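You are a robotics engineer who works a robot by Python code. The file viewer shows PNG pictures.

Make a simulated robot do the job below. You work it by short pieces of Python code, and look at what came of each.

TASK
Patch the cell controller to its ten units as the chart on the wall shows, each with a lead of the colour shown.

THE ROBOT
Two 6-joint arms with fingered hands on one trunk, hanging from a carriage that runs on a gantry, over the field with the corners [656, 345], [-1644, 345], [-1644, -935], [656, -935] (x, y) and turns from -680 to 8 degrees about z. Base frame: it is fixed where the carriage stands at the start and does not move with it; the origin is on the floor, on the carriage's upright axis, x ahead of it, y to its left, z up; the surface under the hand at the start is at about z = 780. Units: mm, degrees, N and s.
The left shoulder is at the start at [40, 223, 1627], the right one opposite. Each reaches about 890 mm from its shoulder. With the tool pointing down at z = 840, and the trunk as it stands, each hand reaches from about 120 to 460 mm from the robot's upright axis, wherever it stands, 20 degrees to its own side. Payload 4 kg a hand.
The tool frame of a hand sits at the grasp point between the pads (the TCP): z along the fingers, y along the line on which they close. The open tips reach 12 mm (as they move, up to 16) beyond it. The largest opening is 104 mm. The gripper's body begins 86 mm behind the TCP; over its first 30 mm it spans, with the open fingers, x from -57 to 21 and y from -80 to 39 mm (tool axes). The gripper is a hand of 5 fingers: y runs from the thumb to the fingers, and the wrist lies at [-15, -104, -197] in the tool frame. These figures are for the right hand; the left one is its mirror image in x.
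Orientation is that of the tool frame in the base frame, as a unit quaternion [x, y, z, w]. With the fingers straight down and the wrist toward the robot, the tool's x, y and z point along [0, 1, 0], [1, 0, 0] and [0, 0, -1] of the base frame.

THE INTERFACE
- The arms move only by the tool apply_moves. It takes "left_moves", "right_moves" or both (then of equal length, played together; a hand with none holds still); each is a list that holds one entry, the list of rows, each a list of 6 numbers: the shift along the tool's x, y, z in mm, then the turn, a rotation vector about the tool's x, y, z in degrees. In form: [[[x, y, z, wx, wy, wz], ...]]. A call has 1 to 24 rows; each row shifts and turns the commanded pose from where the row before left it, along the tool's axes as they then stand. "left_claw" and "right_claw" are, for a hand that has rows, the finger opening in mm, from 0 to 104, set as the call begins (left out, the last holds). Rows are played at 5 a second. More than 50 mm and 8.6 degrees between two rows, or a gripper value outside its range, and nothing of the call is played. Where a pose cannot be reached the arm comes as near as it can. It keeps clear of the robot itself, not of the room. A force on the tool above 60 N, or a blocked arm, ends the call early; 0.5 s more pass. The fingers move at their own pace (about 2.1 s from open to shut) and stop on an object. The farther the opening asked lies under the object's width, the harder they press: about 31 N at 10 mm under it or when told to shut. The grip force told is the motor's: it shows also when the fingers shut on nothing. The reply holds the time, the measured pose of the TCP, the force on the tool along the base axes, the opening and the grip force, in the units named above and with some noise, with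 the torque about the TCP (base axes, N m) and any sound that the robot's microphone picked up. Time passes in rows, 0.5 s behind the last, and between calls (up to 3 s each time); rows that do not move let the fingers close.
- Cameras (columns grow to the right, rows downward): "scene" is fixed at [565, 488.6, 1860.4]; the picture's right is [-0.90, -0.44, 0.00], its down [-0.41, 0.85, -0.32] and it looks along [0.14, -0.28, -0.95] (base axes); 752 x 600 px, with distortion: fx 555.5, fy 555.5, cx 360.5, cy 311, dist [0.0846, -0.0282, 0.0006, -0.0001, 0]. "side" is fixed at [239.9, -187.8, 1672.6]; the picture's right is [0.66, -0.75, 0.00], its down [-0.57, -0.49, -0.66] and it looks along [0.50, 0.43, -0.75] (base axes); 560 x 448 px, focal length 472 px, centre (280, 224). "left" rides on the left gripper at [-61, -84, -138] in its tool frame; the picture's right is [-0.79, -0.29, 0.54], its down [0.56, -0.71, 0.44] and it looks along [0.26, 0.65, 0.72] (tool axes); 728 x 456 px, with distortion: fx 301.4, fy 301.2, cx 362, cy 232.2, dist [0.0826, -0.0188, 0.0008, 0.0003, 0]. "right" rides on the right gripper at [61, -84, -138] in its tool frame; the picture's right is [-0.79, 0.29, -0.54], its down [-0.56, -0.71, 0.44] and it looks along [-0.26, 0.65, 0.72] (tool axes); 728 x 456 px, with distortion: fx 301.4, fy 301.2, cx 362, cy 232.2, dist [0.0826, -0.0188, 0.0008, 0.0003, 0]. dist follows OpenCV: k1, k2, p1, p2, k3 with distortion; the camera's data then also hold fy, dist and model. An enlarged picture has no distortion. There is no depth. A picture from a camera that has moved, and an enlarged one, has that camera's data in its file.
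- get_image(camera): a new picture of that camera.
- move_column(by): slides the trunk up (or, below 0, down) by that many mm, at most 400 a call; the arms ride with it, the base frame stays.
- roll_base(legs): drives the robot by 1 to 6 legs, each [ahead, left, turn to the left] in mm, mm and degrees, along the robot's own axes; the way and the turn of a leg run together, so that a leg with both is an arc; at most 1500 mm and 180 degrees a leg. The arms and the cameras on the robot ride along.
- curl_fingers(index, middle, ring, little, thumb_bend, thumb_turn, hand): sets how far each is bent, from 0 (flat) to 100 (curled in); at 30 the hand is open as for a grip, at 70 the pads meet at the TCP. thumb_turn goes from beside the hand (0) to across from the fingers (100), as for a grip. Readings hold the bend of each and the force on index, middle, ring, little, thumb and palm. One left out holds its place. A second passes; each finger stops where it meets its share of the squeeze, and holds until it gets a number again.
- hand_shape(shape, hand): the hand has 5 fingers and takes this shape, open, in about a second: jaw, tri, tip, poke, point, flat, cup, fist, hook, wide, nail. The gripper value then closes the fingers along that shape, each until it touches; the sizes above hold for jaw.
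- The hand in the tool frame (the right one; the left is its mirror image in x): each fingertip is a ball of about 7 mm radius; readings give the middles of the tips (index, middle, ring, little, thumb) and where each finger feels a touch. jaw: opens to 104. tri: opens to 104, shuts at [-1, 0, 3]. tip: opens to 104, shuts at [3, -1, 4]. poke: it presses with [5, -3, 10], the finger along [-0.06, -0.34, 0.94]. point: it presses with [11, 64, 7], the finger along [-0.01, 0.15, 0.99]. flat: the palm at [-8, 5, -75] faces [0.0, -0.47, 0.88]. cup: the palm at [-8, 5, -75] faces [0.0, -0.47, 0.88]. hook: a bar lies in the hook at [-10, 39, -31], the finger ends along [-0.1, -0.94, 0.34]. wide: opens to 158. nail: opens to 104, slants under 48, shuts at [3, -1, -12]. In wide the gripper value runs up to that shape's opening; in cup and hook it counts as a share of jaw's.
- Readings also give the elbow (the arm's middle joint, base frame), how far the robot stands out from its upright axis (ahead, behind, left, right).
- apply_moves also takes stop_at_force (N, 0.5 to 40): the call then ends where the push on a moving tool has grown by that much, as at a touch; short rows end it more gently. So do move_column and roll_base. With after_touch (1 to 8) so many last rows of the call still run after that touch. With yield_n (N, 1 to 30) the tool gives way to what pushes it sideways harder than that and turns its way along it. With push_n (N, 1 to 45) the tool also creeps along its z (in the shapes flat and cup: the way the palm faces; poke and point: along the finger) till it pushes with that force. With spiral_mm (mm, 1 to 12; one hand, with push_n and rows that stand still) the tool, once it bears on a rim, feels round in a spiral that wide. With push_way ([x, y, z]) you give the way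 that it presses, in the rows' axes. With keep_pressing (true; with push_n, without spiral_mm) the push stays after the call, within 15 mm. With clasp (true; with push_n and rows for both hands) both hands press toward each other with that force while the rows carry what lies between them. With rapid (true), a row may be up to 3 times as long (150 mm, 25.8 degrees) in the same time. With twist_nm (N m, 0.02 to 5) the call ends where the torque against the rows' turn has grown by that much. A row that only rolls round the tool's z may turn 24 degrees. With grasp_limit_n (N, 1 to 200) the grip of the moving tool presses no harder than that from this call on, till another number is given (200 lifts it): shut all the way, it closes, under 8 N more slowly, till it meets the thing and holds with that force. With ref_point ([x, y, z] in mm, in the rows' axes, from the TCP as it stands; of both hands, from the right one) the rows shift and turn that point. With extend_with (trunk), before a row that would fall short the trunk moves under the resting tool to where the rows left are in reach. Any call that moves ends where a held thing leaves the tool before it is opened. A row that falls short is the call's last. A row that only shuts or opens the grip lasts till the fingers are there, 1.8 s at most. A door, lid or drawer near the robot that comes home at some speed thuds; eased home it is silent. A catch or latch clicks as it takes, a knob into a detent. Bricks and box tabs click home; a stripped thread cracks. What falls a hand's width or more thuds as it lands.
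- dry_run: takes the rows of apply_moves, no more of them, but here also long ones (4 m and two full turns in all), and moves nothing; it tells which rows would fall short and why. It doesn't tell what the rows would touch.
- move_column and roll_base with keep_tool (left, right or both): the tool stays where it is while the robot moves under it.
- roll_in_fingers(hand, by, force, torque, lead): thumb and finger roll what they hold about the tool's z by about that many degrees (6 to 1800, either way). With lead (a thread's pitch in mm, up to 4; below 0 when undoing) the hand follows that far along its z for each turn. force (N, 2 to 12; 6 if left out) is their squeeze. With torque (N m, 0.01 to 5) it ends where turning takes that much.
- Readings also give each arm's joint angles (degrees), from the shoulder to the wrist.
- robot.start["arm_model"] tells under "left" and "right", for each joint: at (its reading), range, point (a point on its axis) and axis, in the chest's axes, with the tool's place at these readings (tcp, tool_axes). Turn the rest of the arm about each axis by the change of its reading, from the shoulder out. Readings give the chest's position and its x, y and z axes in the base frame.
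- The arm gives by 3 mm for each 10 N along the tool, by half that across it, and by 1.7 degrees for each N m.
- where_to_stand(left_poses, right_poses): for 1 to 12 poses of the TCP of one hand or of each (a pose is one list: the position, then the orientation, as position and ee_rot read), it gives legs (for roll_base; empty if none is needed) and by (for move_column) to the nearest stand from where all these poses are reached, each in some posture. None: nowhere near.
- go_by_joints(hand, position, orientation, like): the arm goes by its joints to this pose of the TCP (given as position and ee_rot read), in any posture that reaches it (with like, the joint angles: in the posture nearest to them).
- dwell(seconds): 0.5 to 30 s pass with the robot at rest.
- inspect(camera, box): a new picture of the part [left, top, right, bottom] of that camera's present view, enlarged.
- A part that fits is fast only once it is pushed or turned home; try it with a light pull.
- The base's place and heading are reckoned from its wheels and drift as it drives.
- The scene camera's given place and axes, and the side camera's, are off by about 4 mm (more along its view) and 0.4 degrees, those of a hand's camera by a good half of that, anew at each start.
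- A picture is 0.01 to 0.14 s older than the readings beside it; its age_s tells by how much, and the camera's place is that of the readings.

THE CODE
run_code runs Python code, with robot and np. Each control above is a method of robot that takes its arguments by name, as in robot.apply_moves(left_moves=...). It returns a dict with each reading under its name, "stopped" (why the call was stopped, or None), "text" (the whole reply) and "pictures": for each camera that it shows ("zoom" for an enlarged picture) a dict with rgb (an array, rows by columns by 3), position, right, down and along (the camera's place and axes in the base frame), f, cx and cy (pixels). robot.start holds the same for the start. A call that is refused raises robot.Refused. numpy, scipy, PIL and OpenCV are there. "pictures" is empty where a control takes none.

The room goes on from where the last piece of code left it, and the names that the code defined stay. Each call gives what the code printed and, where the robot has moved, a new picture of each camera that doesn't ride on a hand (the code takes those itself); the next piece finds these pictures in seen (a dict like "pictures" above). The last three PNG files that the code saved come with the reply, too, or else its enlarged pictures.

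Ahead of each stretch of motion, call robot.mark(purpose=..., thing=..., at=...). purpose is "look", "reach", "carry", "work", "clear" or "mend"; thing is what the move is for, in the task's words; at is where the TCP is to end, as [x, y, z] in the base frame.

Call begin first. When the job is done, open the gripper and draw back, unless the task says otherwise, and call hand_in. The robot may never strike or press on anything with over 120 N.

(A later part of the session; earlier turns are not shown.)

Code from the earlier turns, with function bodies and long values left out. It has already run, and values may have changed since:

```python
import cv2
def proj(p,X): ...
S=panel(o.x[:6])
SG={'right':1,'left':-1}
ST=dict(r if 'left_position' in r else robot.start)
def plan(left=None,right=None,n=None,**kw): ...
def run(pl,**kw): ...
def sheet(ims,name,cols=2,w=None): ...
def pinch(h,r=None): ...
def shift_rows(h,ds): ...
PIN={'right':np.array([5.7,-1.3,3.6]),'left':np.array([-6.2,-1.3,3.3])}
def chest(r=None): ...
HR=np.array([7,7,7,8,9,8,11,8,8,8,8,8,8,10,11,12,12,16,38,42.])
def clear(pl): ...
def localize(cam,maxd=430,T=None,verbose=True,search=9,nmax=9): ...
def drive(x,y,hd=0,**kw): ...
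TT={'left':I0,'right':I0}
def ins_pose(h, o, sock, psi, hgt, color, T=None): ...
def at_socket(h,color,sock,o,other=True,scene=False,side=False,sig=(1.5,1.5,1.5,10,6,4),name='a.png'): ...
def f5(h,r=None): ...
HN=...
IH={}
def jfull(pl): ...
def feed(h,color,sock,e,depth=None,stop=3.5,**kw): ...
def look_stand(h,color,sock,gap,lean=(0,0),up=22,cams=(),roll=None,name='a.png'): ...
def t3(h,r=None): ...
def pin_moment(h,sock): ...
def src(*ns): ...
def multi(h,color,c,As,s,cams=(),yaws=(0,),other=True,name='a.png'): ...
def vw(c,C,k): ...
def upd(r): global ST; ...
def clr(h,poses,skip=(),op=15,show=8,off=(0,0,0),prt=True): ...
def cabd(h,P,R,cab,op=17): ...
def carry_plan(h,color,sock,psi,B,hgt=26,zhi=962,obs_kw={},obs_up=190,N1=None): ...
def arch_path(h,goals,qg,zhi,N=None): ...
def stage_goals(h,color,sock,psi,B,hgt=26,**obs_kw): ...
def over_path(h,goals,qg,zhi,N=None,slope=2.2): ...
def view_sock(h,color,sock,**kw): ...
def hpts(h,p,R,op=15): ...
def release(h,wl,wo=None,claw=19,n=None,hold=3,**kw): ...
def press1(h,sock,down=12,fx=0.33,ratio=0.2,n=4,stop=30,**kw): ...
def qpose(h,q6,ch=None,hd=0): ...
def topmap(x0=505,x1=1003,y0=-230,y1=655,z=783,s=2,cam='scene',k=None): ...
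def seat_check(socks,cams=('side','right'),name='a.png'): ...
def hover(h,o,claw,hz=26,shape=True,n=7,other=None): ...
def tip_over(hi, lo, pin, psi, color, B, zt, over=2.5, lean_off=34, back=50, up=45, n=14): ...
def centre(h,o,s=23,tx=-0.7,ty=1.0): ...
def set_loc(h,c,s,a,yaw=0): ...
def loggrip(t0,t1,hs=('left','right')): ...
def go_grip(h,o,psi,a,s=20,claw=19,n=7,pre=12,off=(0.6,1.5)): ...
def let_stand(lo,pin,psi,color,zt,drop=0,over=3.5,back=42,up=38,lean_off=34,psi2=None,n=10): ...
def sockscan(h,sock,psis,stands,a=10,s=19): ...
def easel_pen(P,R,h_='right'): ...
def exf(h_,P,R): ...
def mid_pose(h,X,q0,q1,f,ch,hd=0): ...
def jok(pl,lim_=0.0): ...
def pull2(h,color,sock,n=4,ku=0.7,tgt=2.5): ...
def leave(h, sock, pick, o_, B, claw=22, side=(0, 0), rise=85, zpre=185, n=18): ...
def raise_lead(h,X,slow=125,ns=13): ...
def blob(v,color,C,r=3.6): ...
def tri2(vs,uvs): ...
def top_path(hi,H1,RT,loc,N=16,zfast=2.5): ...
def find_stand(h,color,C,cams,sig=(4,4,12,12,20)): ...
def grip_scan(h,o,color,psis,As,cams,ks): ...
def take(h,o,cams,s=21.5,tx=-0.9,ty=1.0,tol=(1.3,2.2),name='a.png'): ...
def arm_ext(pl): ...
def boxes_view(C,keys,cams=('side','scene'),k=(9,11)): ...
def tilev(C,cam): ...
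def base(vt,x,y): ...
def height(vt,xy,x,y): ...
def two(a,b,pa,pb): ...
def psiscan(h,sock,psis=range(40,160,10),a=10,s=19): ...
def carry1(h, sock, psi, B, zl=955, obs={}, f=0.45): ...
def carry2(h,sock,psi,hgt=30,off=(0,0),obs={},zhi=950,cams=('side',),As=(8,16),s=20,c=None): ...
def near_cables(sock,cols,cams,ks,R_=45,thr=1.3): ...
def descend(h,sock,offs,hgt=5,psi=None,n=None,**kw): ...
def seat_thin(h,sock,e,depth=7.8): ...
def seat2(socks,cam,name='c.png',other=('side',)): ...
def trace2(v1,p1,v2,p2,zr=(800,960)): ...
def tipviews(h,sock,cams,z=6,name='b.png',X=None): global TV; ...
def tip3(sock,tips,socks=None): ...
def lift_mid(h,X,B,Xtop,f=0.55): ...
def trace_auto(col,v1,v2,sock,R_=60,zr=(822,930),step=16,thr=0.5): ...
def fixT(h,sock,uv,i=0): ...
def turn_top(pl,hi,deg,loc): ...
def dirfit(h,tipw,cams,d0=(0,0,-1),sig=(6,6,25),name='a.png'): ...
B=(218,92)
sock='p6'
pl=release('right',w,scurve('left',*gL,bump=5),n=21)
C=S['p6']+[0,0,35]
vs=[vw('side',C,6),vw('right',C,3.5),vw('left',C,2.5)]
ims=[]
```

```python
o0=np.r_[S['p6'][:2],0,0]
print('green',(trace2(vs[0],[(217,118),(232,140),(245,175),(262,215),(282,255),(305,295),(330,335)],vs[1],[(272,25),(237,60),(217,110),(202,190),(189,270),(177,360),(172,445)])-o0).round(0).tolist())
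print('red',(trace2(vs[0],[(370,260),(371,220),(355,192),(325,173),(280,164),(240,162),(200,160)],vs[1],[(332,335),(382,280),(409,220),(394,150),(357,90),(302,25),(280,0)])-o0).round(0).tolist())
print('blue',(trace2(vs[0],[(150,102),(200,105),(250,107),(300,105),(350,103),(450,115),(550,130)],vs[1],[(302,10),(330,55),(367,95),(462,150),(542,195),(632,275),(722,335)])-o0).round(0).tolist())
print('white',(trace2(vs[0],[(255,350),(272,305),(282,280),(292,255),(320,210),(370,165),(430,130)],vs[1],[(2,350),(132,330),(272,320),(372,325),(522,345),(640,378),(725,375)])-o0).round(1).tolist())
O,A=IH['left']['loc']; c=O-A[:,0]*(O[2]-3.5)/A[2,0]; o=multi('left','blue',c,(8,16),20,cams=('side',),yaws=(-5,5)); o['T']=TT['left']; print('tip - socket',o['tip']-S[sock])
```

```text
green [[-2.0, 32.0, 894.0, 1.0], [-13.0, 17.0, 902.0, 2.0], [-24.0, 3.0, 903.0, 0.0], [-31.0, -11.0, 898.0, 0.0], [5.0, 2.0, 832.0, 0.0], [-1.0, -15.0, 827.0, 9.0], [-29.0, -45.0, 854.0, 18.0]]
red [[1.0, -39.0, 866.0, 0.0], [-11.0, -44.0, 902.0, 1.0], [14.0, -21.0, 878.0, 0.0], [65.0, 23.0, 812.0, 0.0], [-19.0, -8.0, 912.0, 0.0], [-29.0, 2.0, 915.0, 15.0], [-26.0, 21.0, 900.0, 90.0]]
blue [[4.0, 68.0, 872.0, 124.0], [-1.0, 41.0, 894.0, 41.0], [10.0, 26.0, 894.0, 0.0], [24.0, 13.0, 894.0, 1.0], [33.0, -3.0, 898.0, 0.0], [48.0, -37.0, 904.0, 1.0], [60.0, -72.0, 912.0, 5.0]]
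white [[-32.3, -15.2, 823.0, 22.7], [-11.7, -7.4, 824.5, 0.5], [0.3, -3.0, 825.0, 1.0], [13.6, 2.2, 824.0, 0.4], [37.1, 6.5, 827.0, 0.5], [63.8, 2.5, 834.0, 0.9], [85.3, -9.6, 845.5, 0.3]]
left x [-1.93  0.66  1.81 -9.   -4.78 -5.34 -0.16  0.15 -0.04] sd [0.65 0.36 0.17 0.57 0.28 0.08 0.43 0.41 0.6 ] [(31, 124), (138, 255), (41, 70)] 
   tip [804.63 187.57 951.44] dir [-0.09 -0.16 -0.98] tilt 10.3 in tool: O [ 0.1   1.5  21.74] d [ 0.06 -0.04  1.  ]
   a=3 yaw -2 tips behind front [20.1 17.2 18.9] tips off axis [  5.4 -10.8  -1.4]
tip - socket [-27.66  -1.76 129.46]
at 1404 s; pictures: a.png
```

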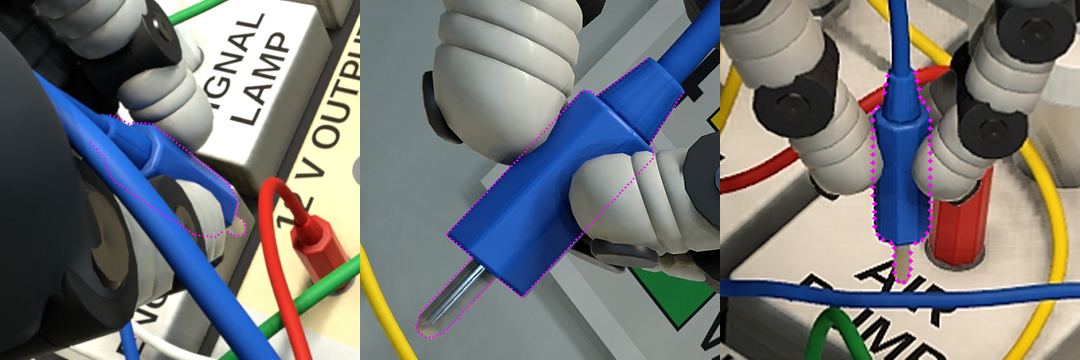

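```python
h='left'; color='blue'; sock='p6'
for psi_ in (130,136,142):
    P_,R_=ins_pose(h,IH[h],sock,psi_,0,color); print(psi_,P_.round(1)); clr(h,[(P_-[0,0,14],R_),(P_,R_),(P_+[10,0,30],R_),(P_+[10,0,60],R_)],op=10,show=15)
P_,R_=ins_pose(h,IH[h],sock,136,0,color)
H=hpts(h,P_+[0,0,8],R_,10)
for n_,x_,r_ in zip(HN,H,HR):
    if x_[2]<935: print(n_,(x_-np.r_[S[sock][:2],0]).round(0),r_)
print(pinch(h))
```

```text
130 [825.3 186.9 853.4]
   left clear: p7/iDIP 4 @0, ctrl/itip 7 @0, p5/rDIP 9 @0
136 [825.2 187.6 853.4]
   left clear: p7/iDIP 4 @0, ctrl/itip 7 @0, p5/rDIP 11 @0
142 [825.1 188.2 853.4]
   left clear: p7/iPIP 3 @0, ctrl/itip 7 @0, p5/rDIP 13 @0
pinch [-12.  -5. 858.] 7.0
itip [ -5. -13. 858.] 7.0
ttip [-18.   1. 858.] 7.0
iDIP [  0. -21. 871.] 8.0
iPIP [  6. -27. 896.] 9.0
tIP [-20.  10. 878.] 8.0
tMCP [-30.  23. 908.] 11.0
lPIP [ 42.  20. 897.] 8.0
lDIP [ 22.  36. 900.] 8.0
rPIP [ 30.   2. 889.] 8.0
rDIP [ 11.  21. 892.] 8.0
mPIP [ 29. -22. 890.] 9.0
mDIP [ 20. -15. 869.] 8.0
lMCP [ 45.  22. 934.] 10.0
[800.67 191.04 983.09]
at 1404 s; pictures: none, as the robot has not moved
```

```python
for psi_ in (130,136,142):
    P_,R_=ins_pose(h,IH[h],sock,psi_,0,color); p_=P_-R_@PIN[h]; print(psi_,P_.round(1)); clr(h,[(p_-[0,0,14],R_),(p_,R_),(p_+[10,0,30],R_),(p_+[10,0,60],R_)],op=10,show=15)
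P_,R_=ins_pose(h,IH[h],sock,136,0,color); p_=P_-R_@PIN[h]
H=hpts(h,p_+[0,0,8],R_,10)
for n_,x_,r_ in zip(HN,H,HR):
    if x_[2]<945: print(n_,(x_-np.r_[S[sock][:2],0]).round(0),r_)
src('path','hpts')
```

```text
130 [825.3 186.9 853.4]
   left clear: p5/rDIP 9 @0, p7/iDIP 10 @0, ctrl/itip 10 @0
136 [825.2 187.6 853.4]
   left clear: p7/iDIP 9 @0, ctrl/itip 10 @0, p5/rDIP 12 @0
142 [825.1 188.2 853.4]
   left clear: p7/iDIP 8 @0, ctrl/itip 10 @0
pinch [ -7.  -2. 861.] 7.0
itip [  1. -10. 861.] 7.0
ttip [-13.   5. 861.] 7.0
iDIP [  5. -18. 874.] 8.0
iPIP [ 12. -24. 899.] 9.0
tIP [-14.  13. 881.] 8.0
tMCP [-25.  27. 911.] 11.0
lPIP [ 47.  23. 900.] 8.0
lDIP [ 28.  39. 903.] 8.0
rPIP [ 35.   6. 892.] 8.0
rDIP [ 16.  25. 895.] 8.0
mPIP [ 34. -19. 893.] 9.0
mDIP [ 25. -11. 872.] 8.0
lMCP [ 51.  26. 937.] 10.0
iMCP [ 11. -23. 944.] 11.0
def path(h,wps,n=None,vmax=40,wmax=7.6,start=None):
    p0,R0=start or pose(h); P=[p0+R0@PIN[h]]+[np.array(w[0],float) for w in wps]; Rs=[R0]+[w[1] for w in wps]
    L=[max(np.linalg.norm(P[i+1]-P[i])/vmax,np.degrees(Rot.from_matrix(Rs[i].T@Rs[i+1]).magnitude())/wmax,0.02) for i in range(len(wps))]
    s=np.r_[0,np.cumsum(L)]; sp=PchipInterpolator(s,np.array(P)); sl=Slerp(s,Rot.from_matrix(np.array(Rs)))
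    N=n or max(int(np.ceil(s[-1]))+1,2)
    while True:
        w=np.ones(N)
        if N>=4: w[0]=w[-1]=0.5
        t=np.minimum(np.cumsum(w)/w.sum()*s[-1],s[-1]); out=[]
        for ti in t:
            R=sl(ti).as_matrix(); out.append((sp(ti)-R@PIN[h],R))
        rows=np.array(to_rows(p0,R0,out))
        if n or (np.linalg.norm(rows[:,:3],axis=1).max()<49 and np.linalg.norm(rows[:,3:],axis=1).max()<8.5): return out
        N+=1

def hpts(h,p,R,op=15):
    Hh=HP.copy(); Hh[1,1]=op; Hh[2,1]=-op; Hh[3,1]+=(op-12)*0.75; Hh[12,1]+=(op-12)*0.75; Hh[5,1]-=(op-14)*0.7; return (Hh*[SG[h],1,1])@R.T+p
at 1404 s; pictures: none, as the robot has not moved
```

```python
P_,R_=ins_pose(h,IH[h],sock,135,0,color)
wps=[(P_+[6,-3,103],R_),(P_+[11,-3,70],R_),(P_+[7,0,32],R_),(P_+[-1,5,8],R_)]
pl=plan(left=wps,n=13); jfull(pl); clr(h,pl[h],op=10,show=12); clear(pl)
robot.mark(purpose='carry',thing='blue plug of lead 6 to port 6',at=[float(v) for v in pl[h][-1][0]])
if jok(pl):
    r=run(pl); f5(h); print('tracking',(pinch(h)-wps[-1][0]).round(1))
    IH[h]=at_socket(h,color,sock,IH[h],sig=(1,1,1,5,3,2),side=True)
    tipviews(h,sock,('left','right','side'),X=IH[h]['tip']+[0,0,2])
```

```text
left 13 rows; end q [ 30.  -8.  59.  23. -64. -47.] j2 margin 5.2 err 0.0 min|q6| 64 max joint step 3 row max 14 mm 2.4 deg
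   left clear: >12
  left lowest 854 lowest over panel 854 max x 903 y 153..360
  left t 1406.6 w 5.5 ff [3.9, 3.7, 0.1, 0.0, 5.6, 0.1] F [0.1, -0.4, 0.9] grip pt [829.1 197.8 861.1] []
tracking [-1.6 -0.1  0.3]
left 13 marks, residual med 0.02 max 0.06 panel-odom at pinch [-0.19 -0.68  1.95] rot [ 0.01 -0.01 -0.09]
right 10 marks, residual med 0.04 max 0.24 panel-odom at pinch [1.03 0.22 0.96] rot [-0.11  0.08 -0.03]
left x [ 0.73  0.61 -1.39  3.29  0.28 -0.52  0.22  0.05 -0.37] sd [0.49 0.33 0.14 1.   0.23 0.08 0.37 0.37 0.47] [(30, 127), (125, 212), (22, 51)] 
   tip [830.06 193.95 829.93] dir [-0.    0.01 -1.  ] tilt 0.5 in tool: O [ 1.66  1.7  22.39] d [ 0.06 -0.05  1.  ]
   pinch 20.2 behind the front; axis - pinch (base) [ 4.12  0.77 -0.01]
   tip - socket [-2.24  4.63  7.96]
at 1407 s; pictures: scene, side, a.png, b.png
```

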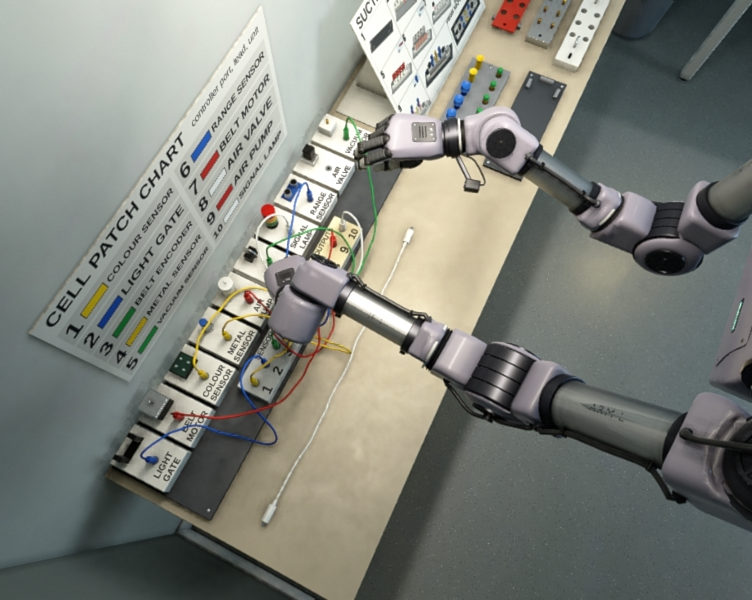

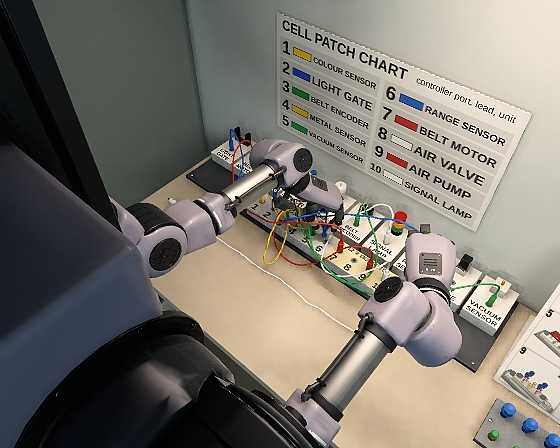

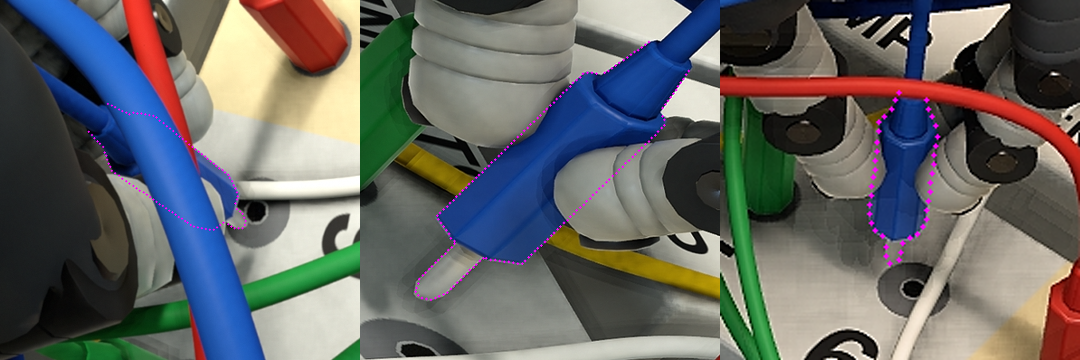

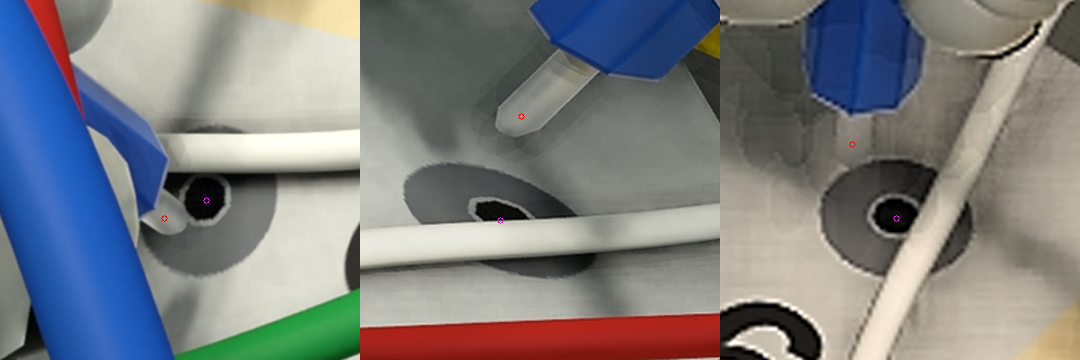

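```python
e=tip3(sock,[(168,217),(519,115),(853,148)],[(207,200),(501,219),(896,217)]); print(e)
robot.mark(purpose='work',thing='push the white cable off port 6 with the blue plug',at=[float(v) for v in pinch(h)-[e[0],e[1],5]])
W=np.array([e,[-1.7,4,4.5],[-1.0,2.5,1.8],[0.5,-1.5,1.7],[2,-5.5,1.7],[3.4,-9.5,1.7],[3.6,-10,1.7],[2,-5.5,2.5],[0.3,-0.8,3.2],[0,0,3.3]])
r=upd(robot.apply_moves(left_moves=shift_rows(h,np.diff(W,axis=0)),stop_at_force=5)); print(r['stopped']); f5(h)
IH[h]=at_socket(h,color,sock,IH[h],sig=(1,1,1,5,3,2),side=True)
tipviews(h,sock,('left','right','side'),X=IH[h]['tip']+[0,0,2])
```

```text
ball centre - socket [-2.58  4.38  9.93] res px [ 1.  0.  0.  1. -1. -1.]
[-2.58  4.38  7.93]
None
  left t 1408.8 w 5.5 ff [4.0, 3.9, 0.0, 0.1, 5.9, 0.0] F [-0.1, -0.1, -0.5] grip pt [832.6 194.2 857.1] []
left 13 marks, residual med 0.03 max 0.07 panel-odom at pinch [ 0.77 -0.96  1.75] rot [0.07 0.09 0.01]
right 12 marks, residual med 0.04 max 0.12 panel-odom at pinch [1.11 0.19 1.09] rot [-0.13  0.1  -0.05]
left x [ 0.09  0.23 -0.44 -1.01 -0.23 -0.32  0.16  0.18 -0.04] sd [0.52 0.33 0.15 0.8  0.19 0.08 0.37 0.39 0.49] [(35, 127), (118, 207), (23, 50)] 
   tip [834.69 190.56 825.96] dir [-0.01  0.01 -1.  ] tilt 0.9 in tool: O [ 2.05  1.79 22.46] d [ 0.06 -0.06  1.  ]
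   pinch 20.5 behind the front; axis - pinch (base) [ 4.6   1.3  -0.03]
   tip - socket [2.39 1.24 3.98]
at 1409 s; pictures: scene, side, a.png, b.png
```

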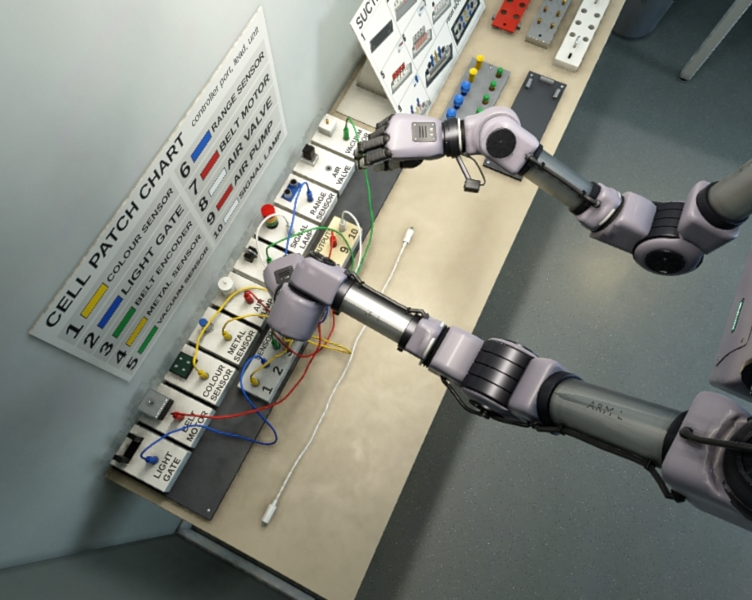

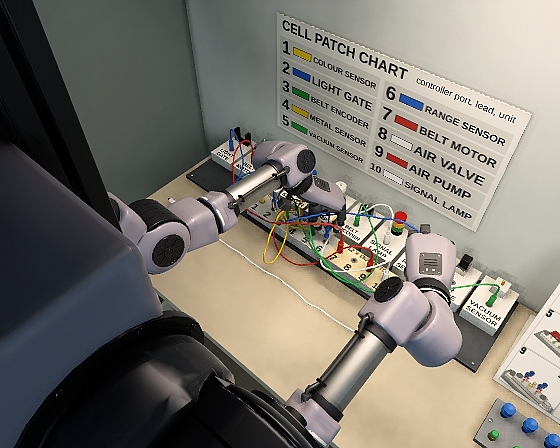

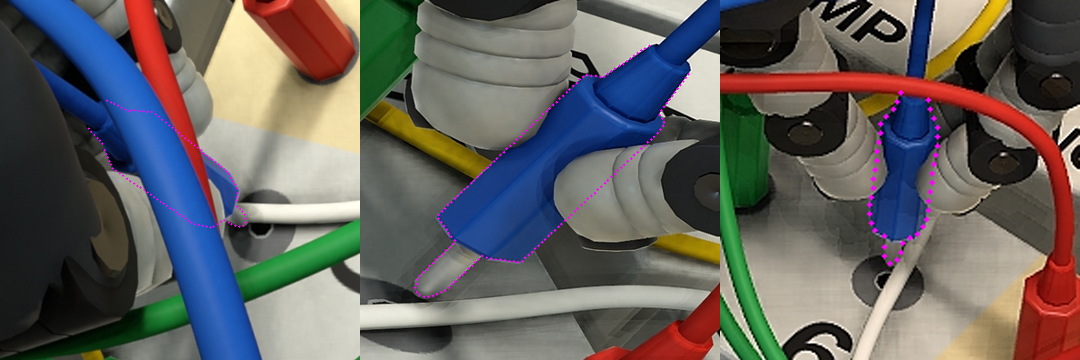

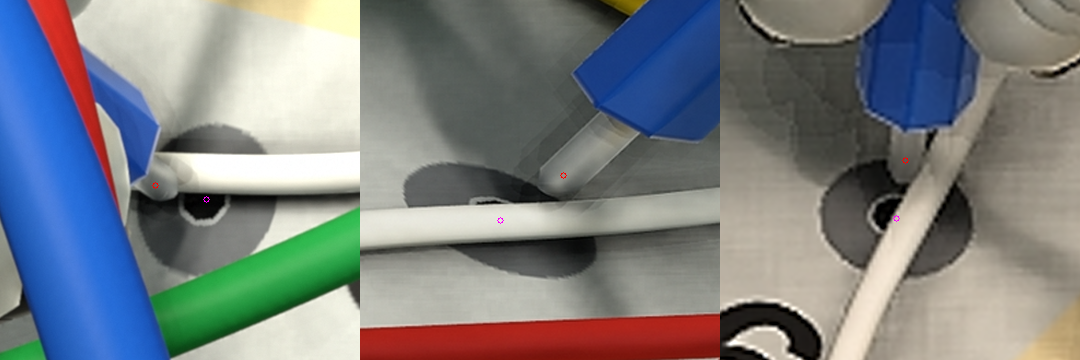

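```python
e=tip3(sock,[(157,183),(563,175),(906,163)],[(207,200),(501,219),(896,217)]); print(e)
robot.mark(purpose='mend',thing='push the white cable off port 6 with the blue plug',at=[float(v) for v in pinch(h)+[2.5,-11,-3]])
W=np.array([e,[3.0,4.0,2.8],[3.5,4.5,0.9],[3.7,3.5,0.6],[4,0,0.6],[4.3,-4,0.6],[4.7,-8,0.6],[5,-10.5,0.6]])
r=upd(robot.apply_moves(left_moves=shift_rows(h,np.diff(W,axis=0)),stop_at_force=4)); print(r['stopped']); f5(h)
IH[h]=at_socket(h,color,sock,IH[h],sig=(1,1,1,5,3,2),side=True)
tipviews(h,sock,('left','right','side'),X=IH[h]['tip']+[0,0,2])
```

```text
ball centre - socket [2.15 0.93 6.09] res px [ 2.  1.  0.  1.  0. -2.]
[2.15 0.93 4.09]
None
  left t 1410.7 w 5.5 ff [4.0, 4.0, 0.0, 0.0, 5.9, 0.1] F [0.8, 1.0, 0.3] grip pt [835.7 181.4 853.6] []
left 14 marks, residual med 0.04 max 0.08 panel-odom at pinch [-0.67 -0.61  1.81] rot [ 0.07  0.1  -0.05]
right 9 marks, residual med 0.03 max 0.07 panel-odom at pinch [1.07 0.61 1.08] rot [-0.12  0.11 -0.05]
left x [ 0.16  0.54 -1.54  2.38 -0.38 -0.3   0.13  0.19 -0.28] sd [0.52 0.35 0.13 0.75 0.24 0.09 0.38 0.39 0.5 ] [(40, 127), (111, 207), (26, 51)] 
   tip [837.38 178.84 822.12] dir [-0.02  0.01 -1.  ] tilt 1.2 in tool: O [ 3.53  2.06 22.55] d [ 0.05 -0.06  1.  ]
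   pinch 20.6 behind the front; axis - pinch (base) [ 6.01  2.18 -0.1 ]
   tip - socket [  5.09 -10.48   0.15]
at 1411 s; pictures: scene, side, a.png, b.png
```

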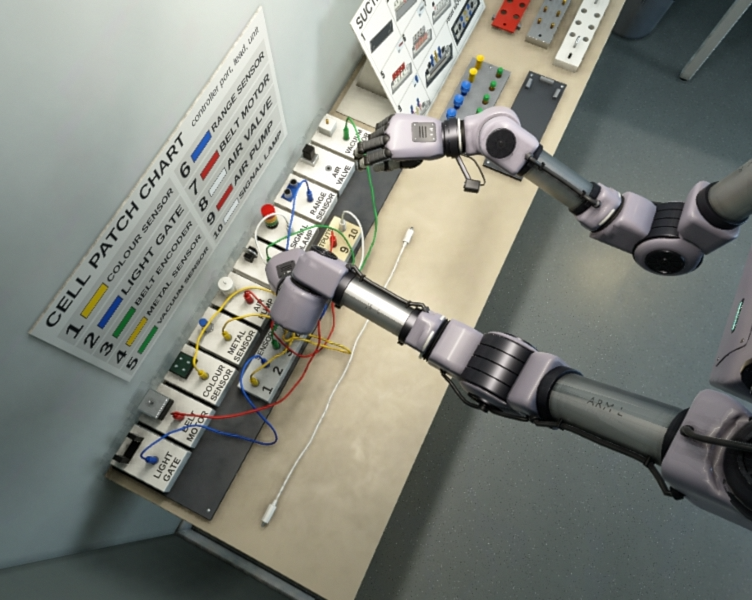

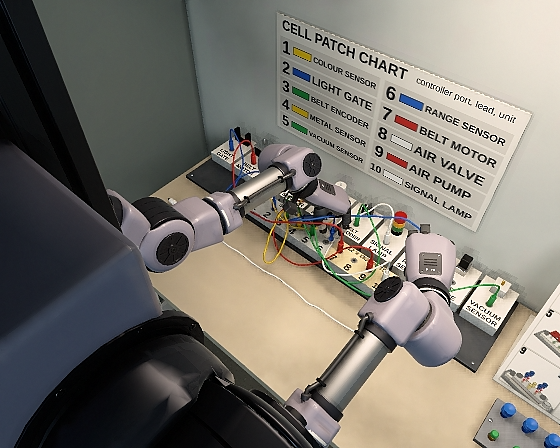

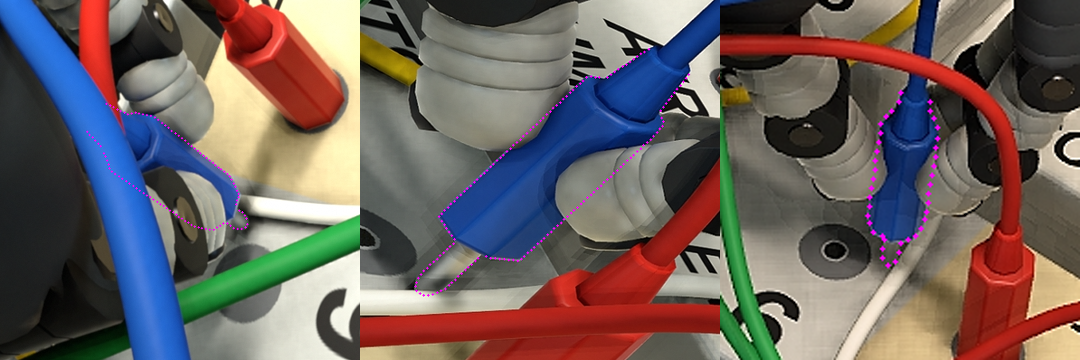

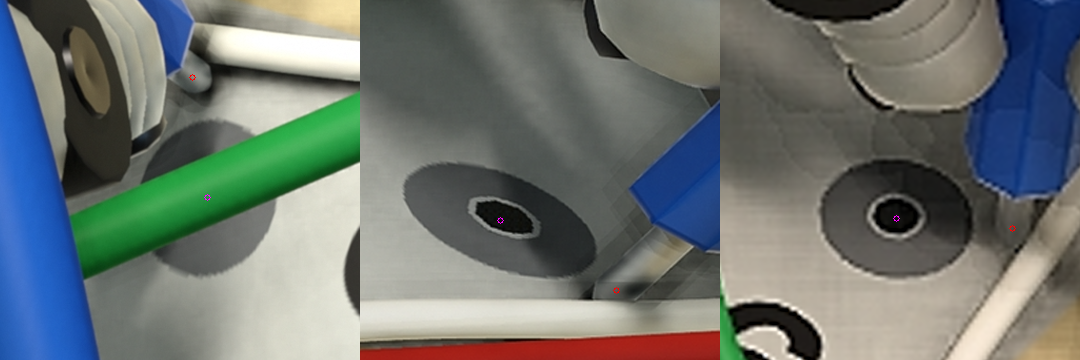

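```python
e=IH[h]['tip']-S[sock]
robot.mark(purpose='carry',thing='blue plug of lead 6 to port 6',at=[float(v) for v in pinch(h)-e+[0,0,3]])
W=np.array([e,[4.3,-8.5,1.6],[2.5,-5,2.8],[0.6,-1.5,3],[-0.3,-0.3,3]])
r=upd(robot.apply_moves(left_moves=shift_rows(h,np.diff(W,axis=0)))); print(r['stopped']); f5(h)
IH[h]=at_socket(h,color,sock,IH[h],sig=(1,1,1,5,3,2),side=True)
tipviews(h,sock,('left','right','side'),X=IH[h]['tip']+[0,0,2])
```

```text
None
  left t 1411.8 w 5.5 ff [4.1, 3.8, 0.0, 0.1, 5.7, 0.0] F [0.3, 0.1, -0.8] grip pt [830.  192.5 855. ] []
left 11 marks, residual med 0.03 max 0.07 panel-odom at pinch [-0.55 -0.51  1.37] rot [ 0.09 -0.01  0.03]
right 12 marks, residual med 0.03 max 0.15 panel-odom at pinch [1.09 0.37 1.01] rot [-0.11  0.11 -0.04]
left x [-0.99 -0.02  0.76 -2.3  -0.78  0.05 -0.16  0.53  0.19] sd [0.52 0.34 0.16 0.7  0.26 0.07 0.37 0.38 0.49] [(38, 127), (133, 215), (27, 54)] 
   tip [830.84 189.49 824.58] dir [-0.03 -0.   -1.  ] tilt 1.5 in tool: O [ 2.5   2.19 21.61] d [ 0.04 -0.06  1.  ]
   pinch 19.6 behind the front; axis - pinch (base) [ 5.52  1.65 -0.15]
   tip - socket [-1.46  0.17  2.6 ]
at 1412 s; pictures: scene, side, a.png, b.png
```

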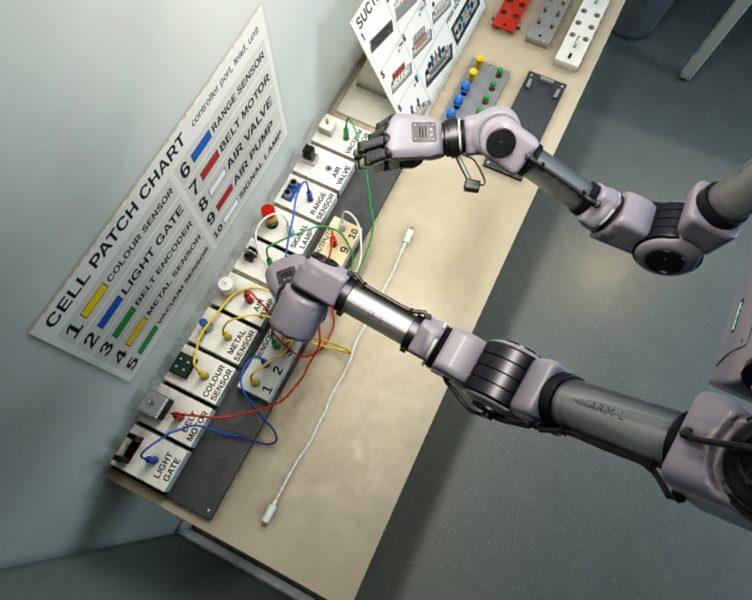

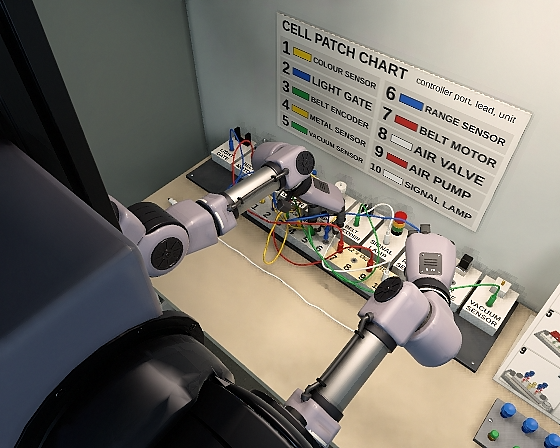

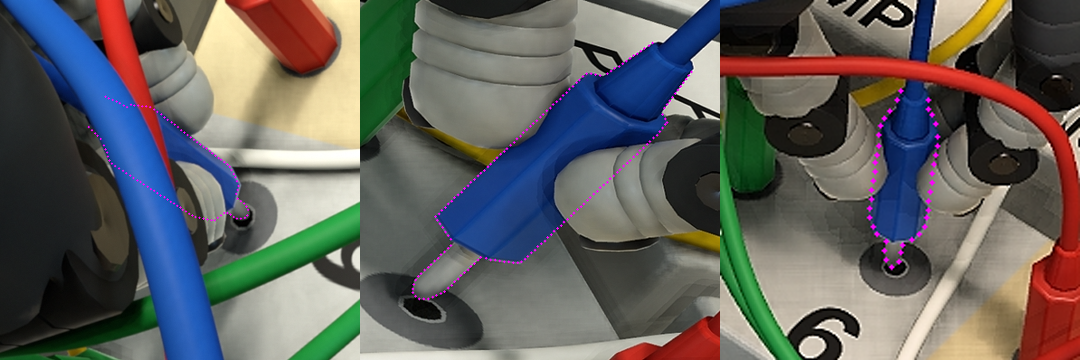

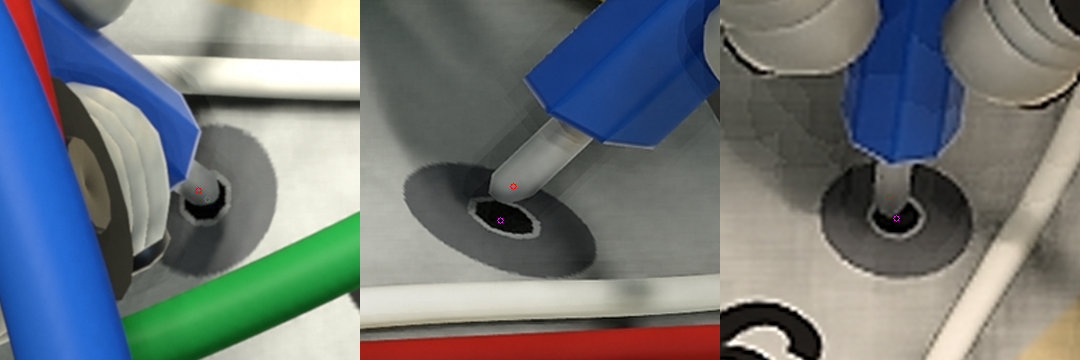

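```python
e=tip3(sock,[(200,186),(513,184),(891,196)],[(207,200),(502,217),(896,217)]); print(e)
e=feed(h,color,sock,e,depth=7.5,stop=3,side=True); print(e)
```

```text
ball centre - socket [-1.73 -0.22  4.85] res px [ 1.  1.  2. -1. -0.  2.]
[-1.73 -0.22  2.85]
  left t 1413.7 w 5.5 ff 4.1 6.0 F [0.5, -0.3, 0.1] tips [[-6.4, 10.2, 2.3], [-0.1, -9.0, 1.9]]  I off(up-side,axial) [3.4 1.3] T off(up-side,axial) [0.2 1.9] pinch [826.5 185.1 848.6] stopped in row 6 (left hand): the force on the tool changed by as much as was asked; the commanded pose now lies on the row's line, as far along as the tool got 
   moved [ 3. -2. -7.]
left 12 marks, residual med 0.03 max 0.07 panel-odom at pinch [-0.14  0.73  1.27] rot [0.07 0.03 0.05]
right 10 marks, residual med 0.04 max 0.08 panel-odom at pinch [0.96 0.4  0.99] rot [-0.15  0.14 -0.06]
left x [ 0.54 -0.85  0.9   1.64  2.03 -1.43 -0.16  0.5   0.33] sd [0.61 0.39 0.16 0.77 0.26 0.09 0.39 0.41 0.55] [(39, 128), (119, 209), (20, 51)] 
   tip [833.06 189.86 817.13] dir [-0.03  0.04 -1.  ] tilt 2.7 in tool: O [ 2.08  0.93 22.07] d [ 0.07 -0.09  0.99]
   pinch 20.2 behind the front; axis - pinch (base) [ 4.29  1.34 -0.05]
   tip - socket [ 0.76  0.53 -4.85]
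[ 0.76  0.53 -4.85]
at 1414 s; pictures: scene, side, a.png
```

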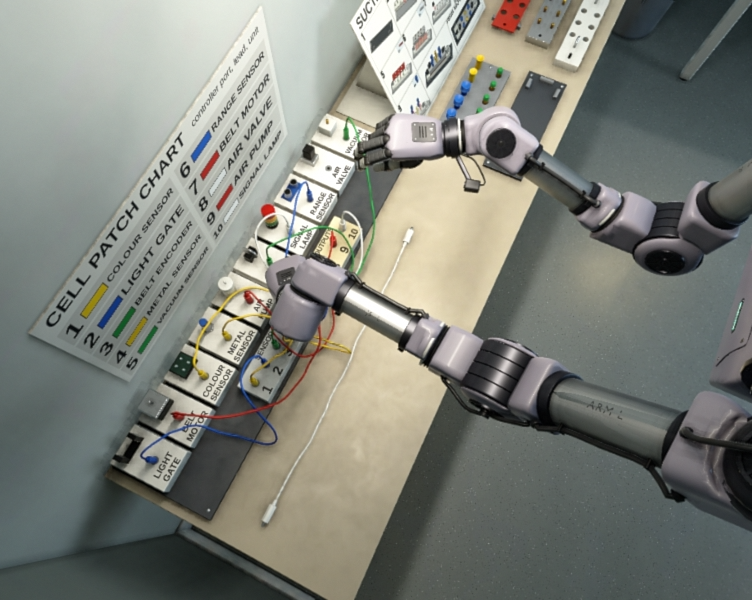

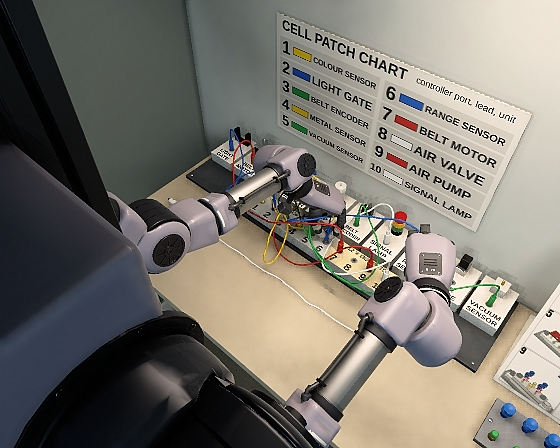

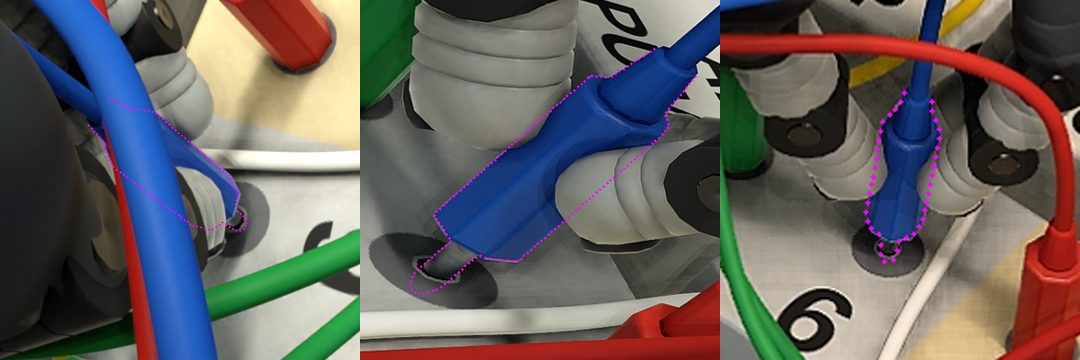

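```python
oo=seat_thin(h,sock,e,depth=6.8)
```

```text
left t 1414.7 w 5.6 ff [2.5, 0.1, 0.0, 0.0, 2.5, 0.0] F [-1.3, -0.7, 2.0] grip pt [831.7 191.9 847.9] []
  left t 1415.8 w 0.0 ff [6.2, 4.8, 0.0, 0.1, 10.6, 0.0] F [-0.4, 0.4, 0.3] grip pt [831.5 192.6 846.1] []
   tips [[-6.7, 9.4, 5.4], [10.4, 9.1, 4.1], [0.6, -7.3, 3.9]] touch [[-3.7, 4.5, 3.8], [6.0, 6.1, 4.0], [0.9, -2.9, 4.1]] tq [0.0, 0.02, 0.03]
(array([-12.84,   7.84]), array([-0.27, -0.45,  0.  ]))
left 12 marks, residual med 0.03 max 0.07 panel-odom at pinch [-1.87 -0.07  1.5 ] rot [0.05 0.04 0.09]
right 10 marks, residual med 0.03 max 0.31 panel-odom at pinch [1.05 0.31 0.86] rot [-0.11  0.11 -0.03]
left x [-3.34  2.55 -2.5   1.81 -2.76  1.1  -0.53  0.17 -0.75] sd [0.52 0.43 0.18 1.1  0.23 0.08 0.42 0.42 0.49] [(31, 131), (103, 213), (24, 51)] 
   tip [832.59 189.44 817.63] dir [-0.04 -0.01 -1.  ] tilt 2.4 in tool: O [ 3.77  3.95 18.84] d [ 0.02 -0.06  1.  ]
   pinch 14.1 behind the front; axis - pinch (base) [ 7.3   1.92 -0.32]
   tip - socket [ 0.3   0.11 -4.35]
at 1416 s; pictures: scene, side, a.png
```

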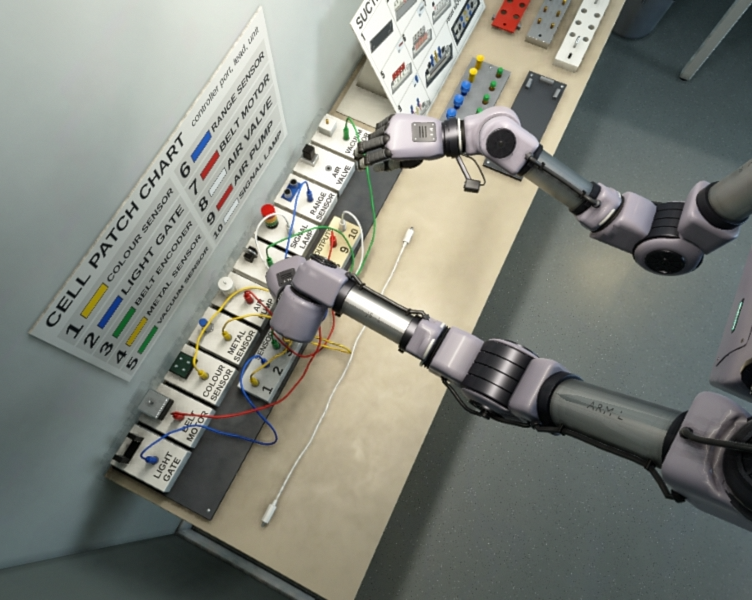

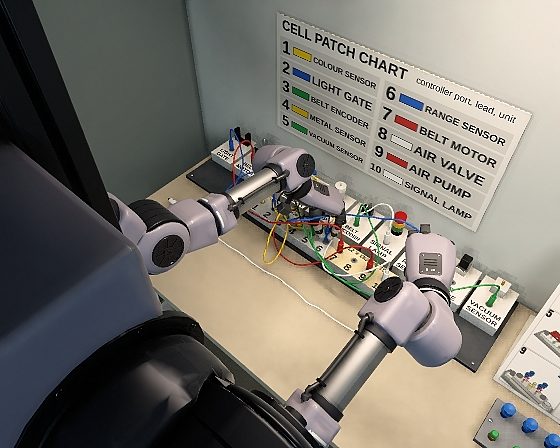

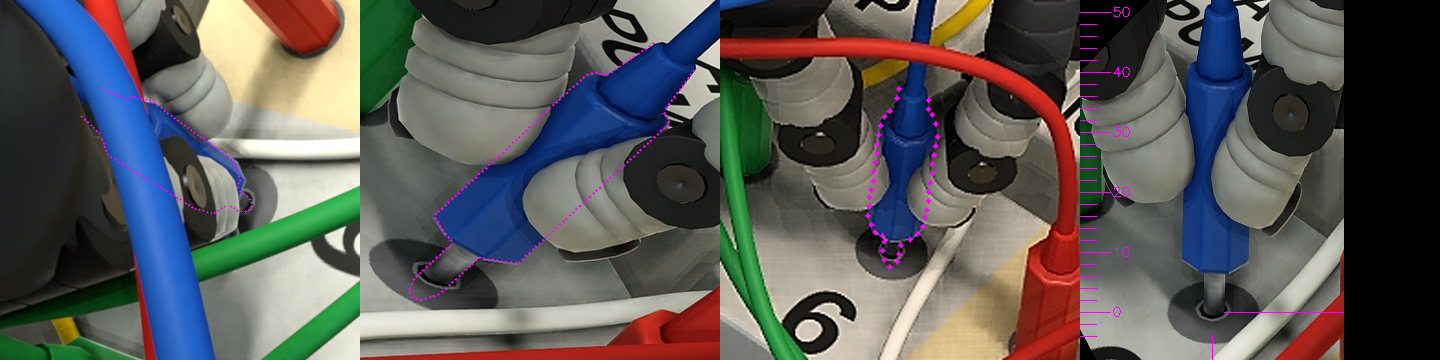

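```python
sn=press1(h,sock,12,fx=0.38,ratio=0.2,n=5,grasp_limit_n=200); print(sn, ST.get('sound'))
oo=look_stand(h,color,sock,0 if sn else 4,cams=('side',))
```

```text
left t 1417.1 w 0.0 ff [23.5, 28.4, 0.0, 0.1, 32.5, 0.0] F [-1.3, -2.1, 15.3] grip pt [830.2 193.4 843.8] []
   tips [[-5.9, 6.3, 3.5], [9.9, 9.9, 4.5], [2.7, -5.5, 3.3]] touch [[-2.3, 6.3, 6.2], [6.5, 7.4, 6.3], [1.7, -1.3, 3.7]] tq [-0.08, -0.1, -0.01]
   side [3.  0.2 0. ]
False None
   p6 gap 6.7 lean (x,y) [6.4 2.3] roll -45 sd [0.33 0.3  0.29] [(13, 140), (80, 223), (17, 56)]
   plug axis - grip centre [ 6.6 -2.   5.3] in tool [ 2.9  6.4 -5.1]
at 1417 s; pictures: scene, side, a.png
```

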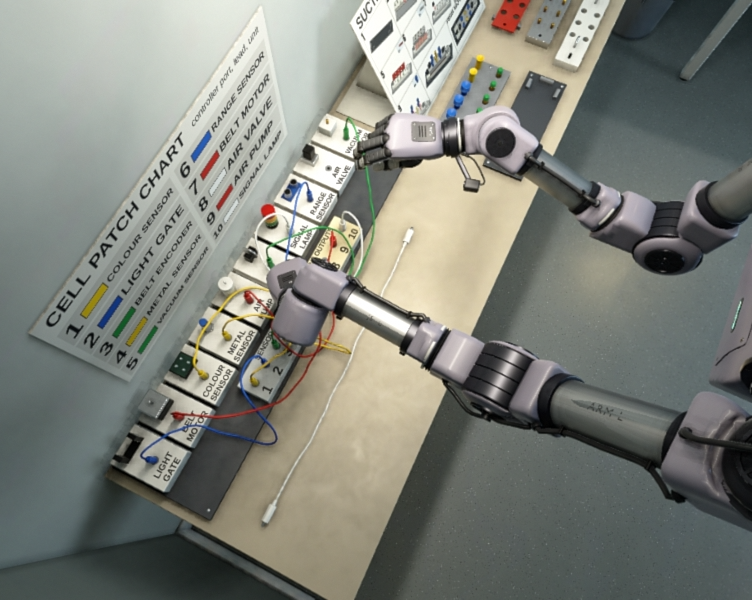

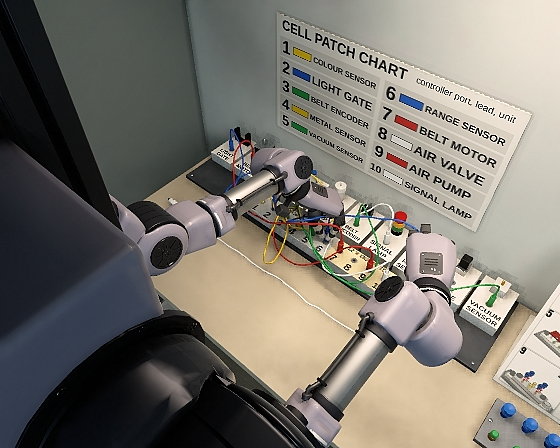

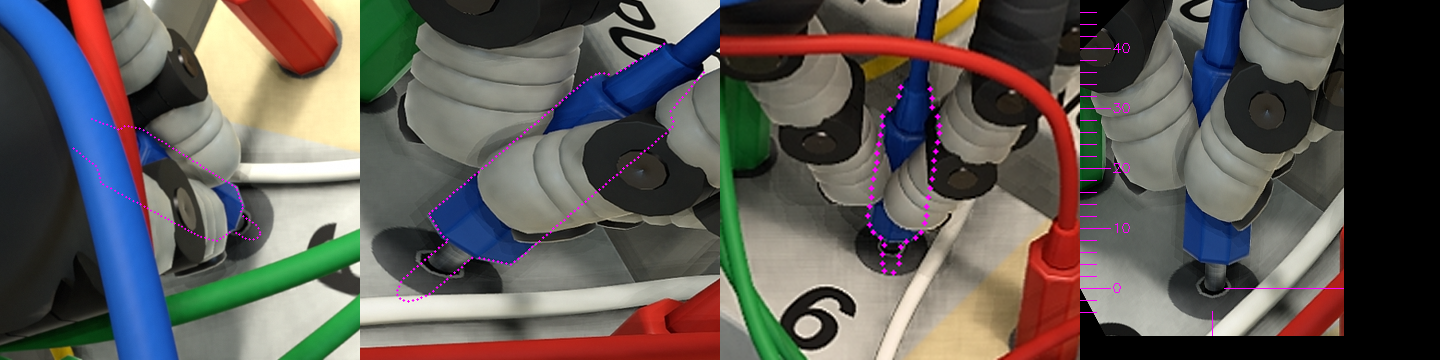

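```python
r=upd(robot.apply_moves(left_moves=shift_rows(h,[[-1.6,-0.5,-0.5]]*3),stop_at_force=25)); f5(h); t3(h); print(pin_moment(h,sock), 'snap' in r['text'])
oo=look_stand(h,color,sock,0 if 'snap' in r['text'] else 5,cams=('side',))
```

```text
left t 1418.2 w 0.0 ff [19.6, 27.2, 0.1, 0.0, 28.3, 0.1] F [4.9, -3.1, 8.5] grip pt [826.1 191.6 841.1] []
   tips [[-6.0, 4.5, 3.5], [10.0, 13.6, 5.5], [4.3, -4.3, 2.1]] touch [[-2.0, 6.6, 6.5], [7.8, 10.4, 5.9], [4.4, 0.6, 1.7]] tq [-0.11, -0.23, 0.0]
(array([ -5.47, -52.76]), array([ 2.15, -0.22,  0.  ])) False
   p6 gap 4.9 lean (x,y) [2.7 0.1] roll -46 sd [0.4  0.43 0.45] [(5, 135), (58, 216), (11, 52)]
   plug axis - grip centre [ 8.6 -2.8  5.5] in tool [ 3.8  8.4 -5.2]
at 1418 s; pictures: scene, side, a.png
```

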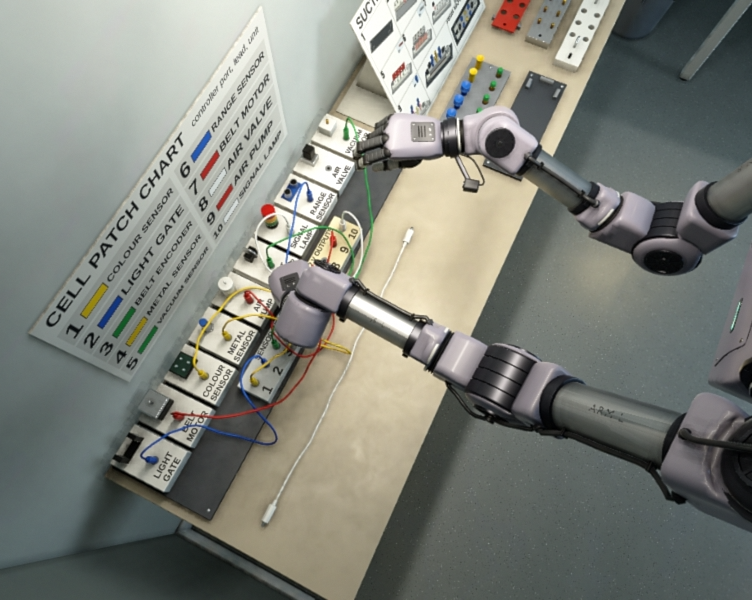

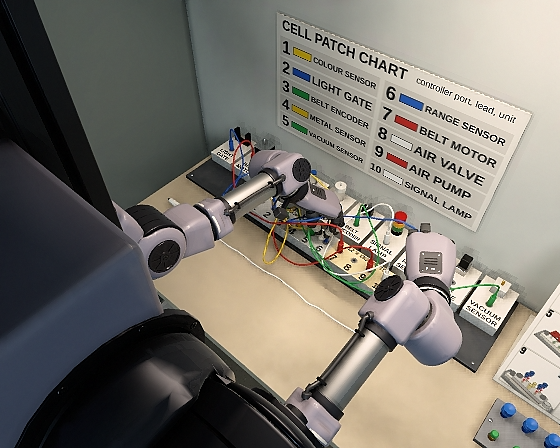

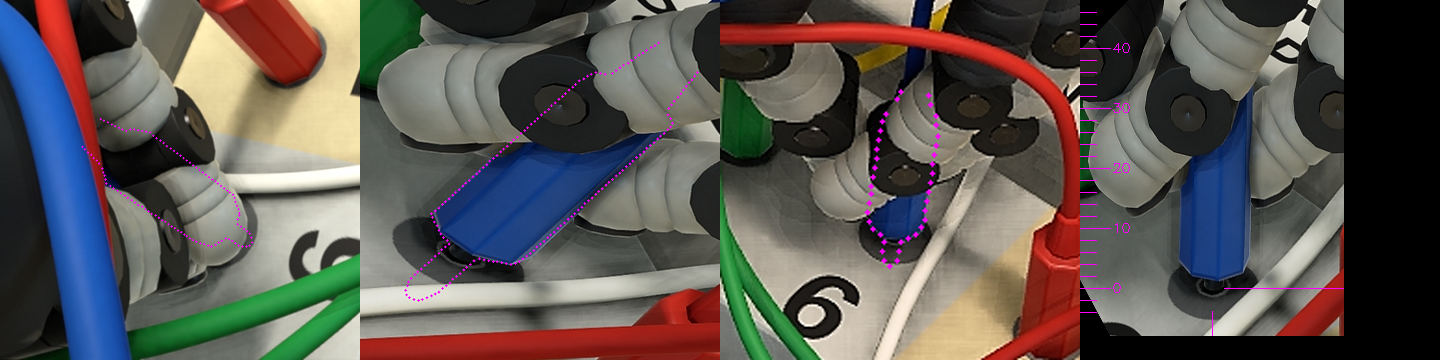

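```python
r=robot.get_image(camera='left'); print(r['text'][:1500])
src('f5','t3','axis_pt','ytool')
```

```text
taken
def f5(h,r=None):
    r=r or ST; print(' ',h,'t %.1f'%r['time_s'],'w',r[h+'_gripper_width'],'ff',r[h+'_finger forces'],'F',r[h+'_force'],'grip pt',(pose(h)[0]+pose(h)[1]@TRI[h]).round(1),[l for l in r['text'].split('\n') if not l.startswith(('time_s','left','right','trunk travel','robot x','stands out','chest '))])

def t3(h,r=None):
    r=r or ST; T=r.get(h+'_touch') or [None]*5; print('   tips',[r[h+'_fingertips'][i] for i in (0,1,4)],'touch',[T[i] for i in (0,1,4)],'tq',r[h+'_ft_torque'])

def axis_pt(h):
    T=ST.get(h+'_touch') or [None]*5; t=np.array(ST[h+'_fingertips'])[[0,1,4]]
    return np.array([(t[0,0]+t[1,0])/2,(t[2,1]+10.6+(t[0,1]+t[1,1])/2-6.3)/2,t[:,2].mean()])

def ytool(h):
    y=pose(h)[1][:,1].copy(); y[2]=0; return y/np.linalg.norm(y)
at 1418 s; pictures: none, as the robot has not moved
```

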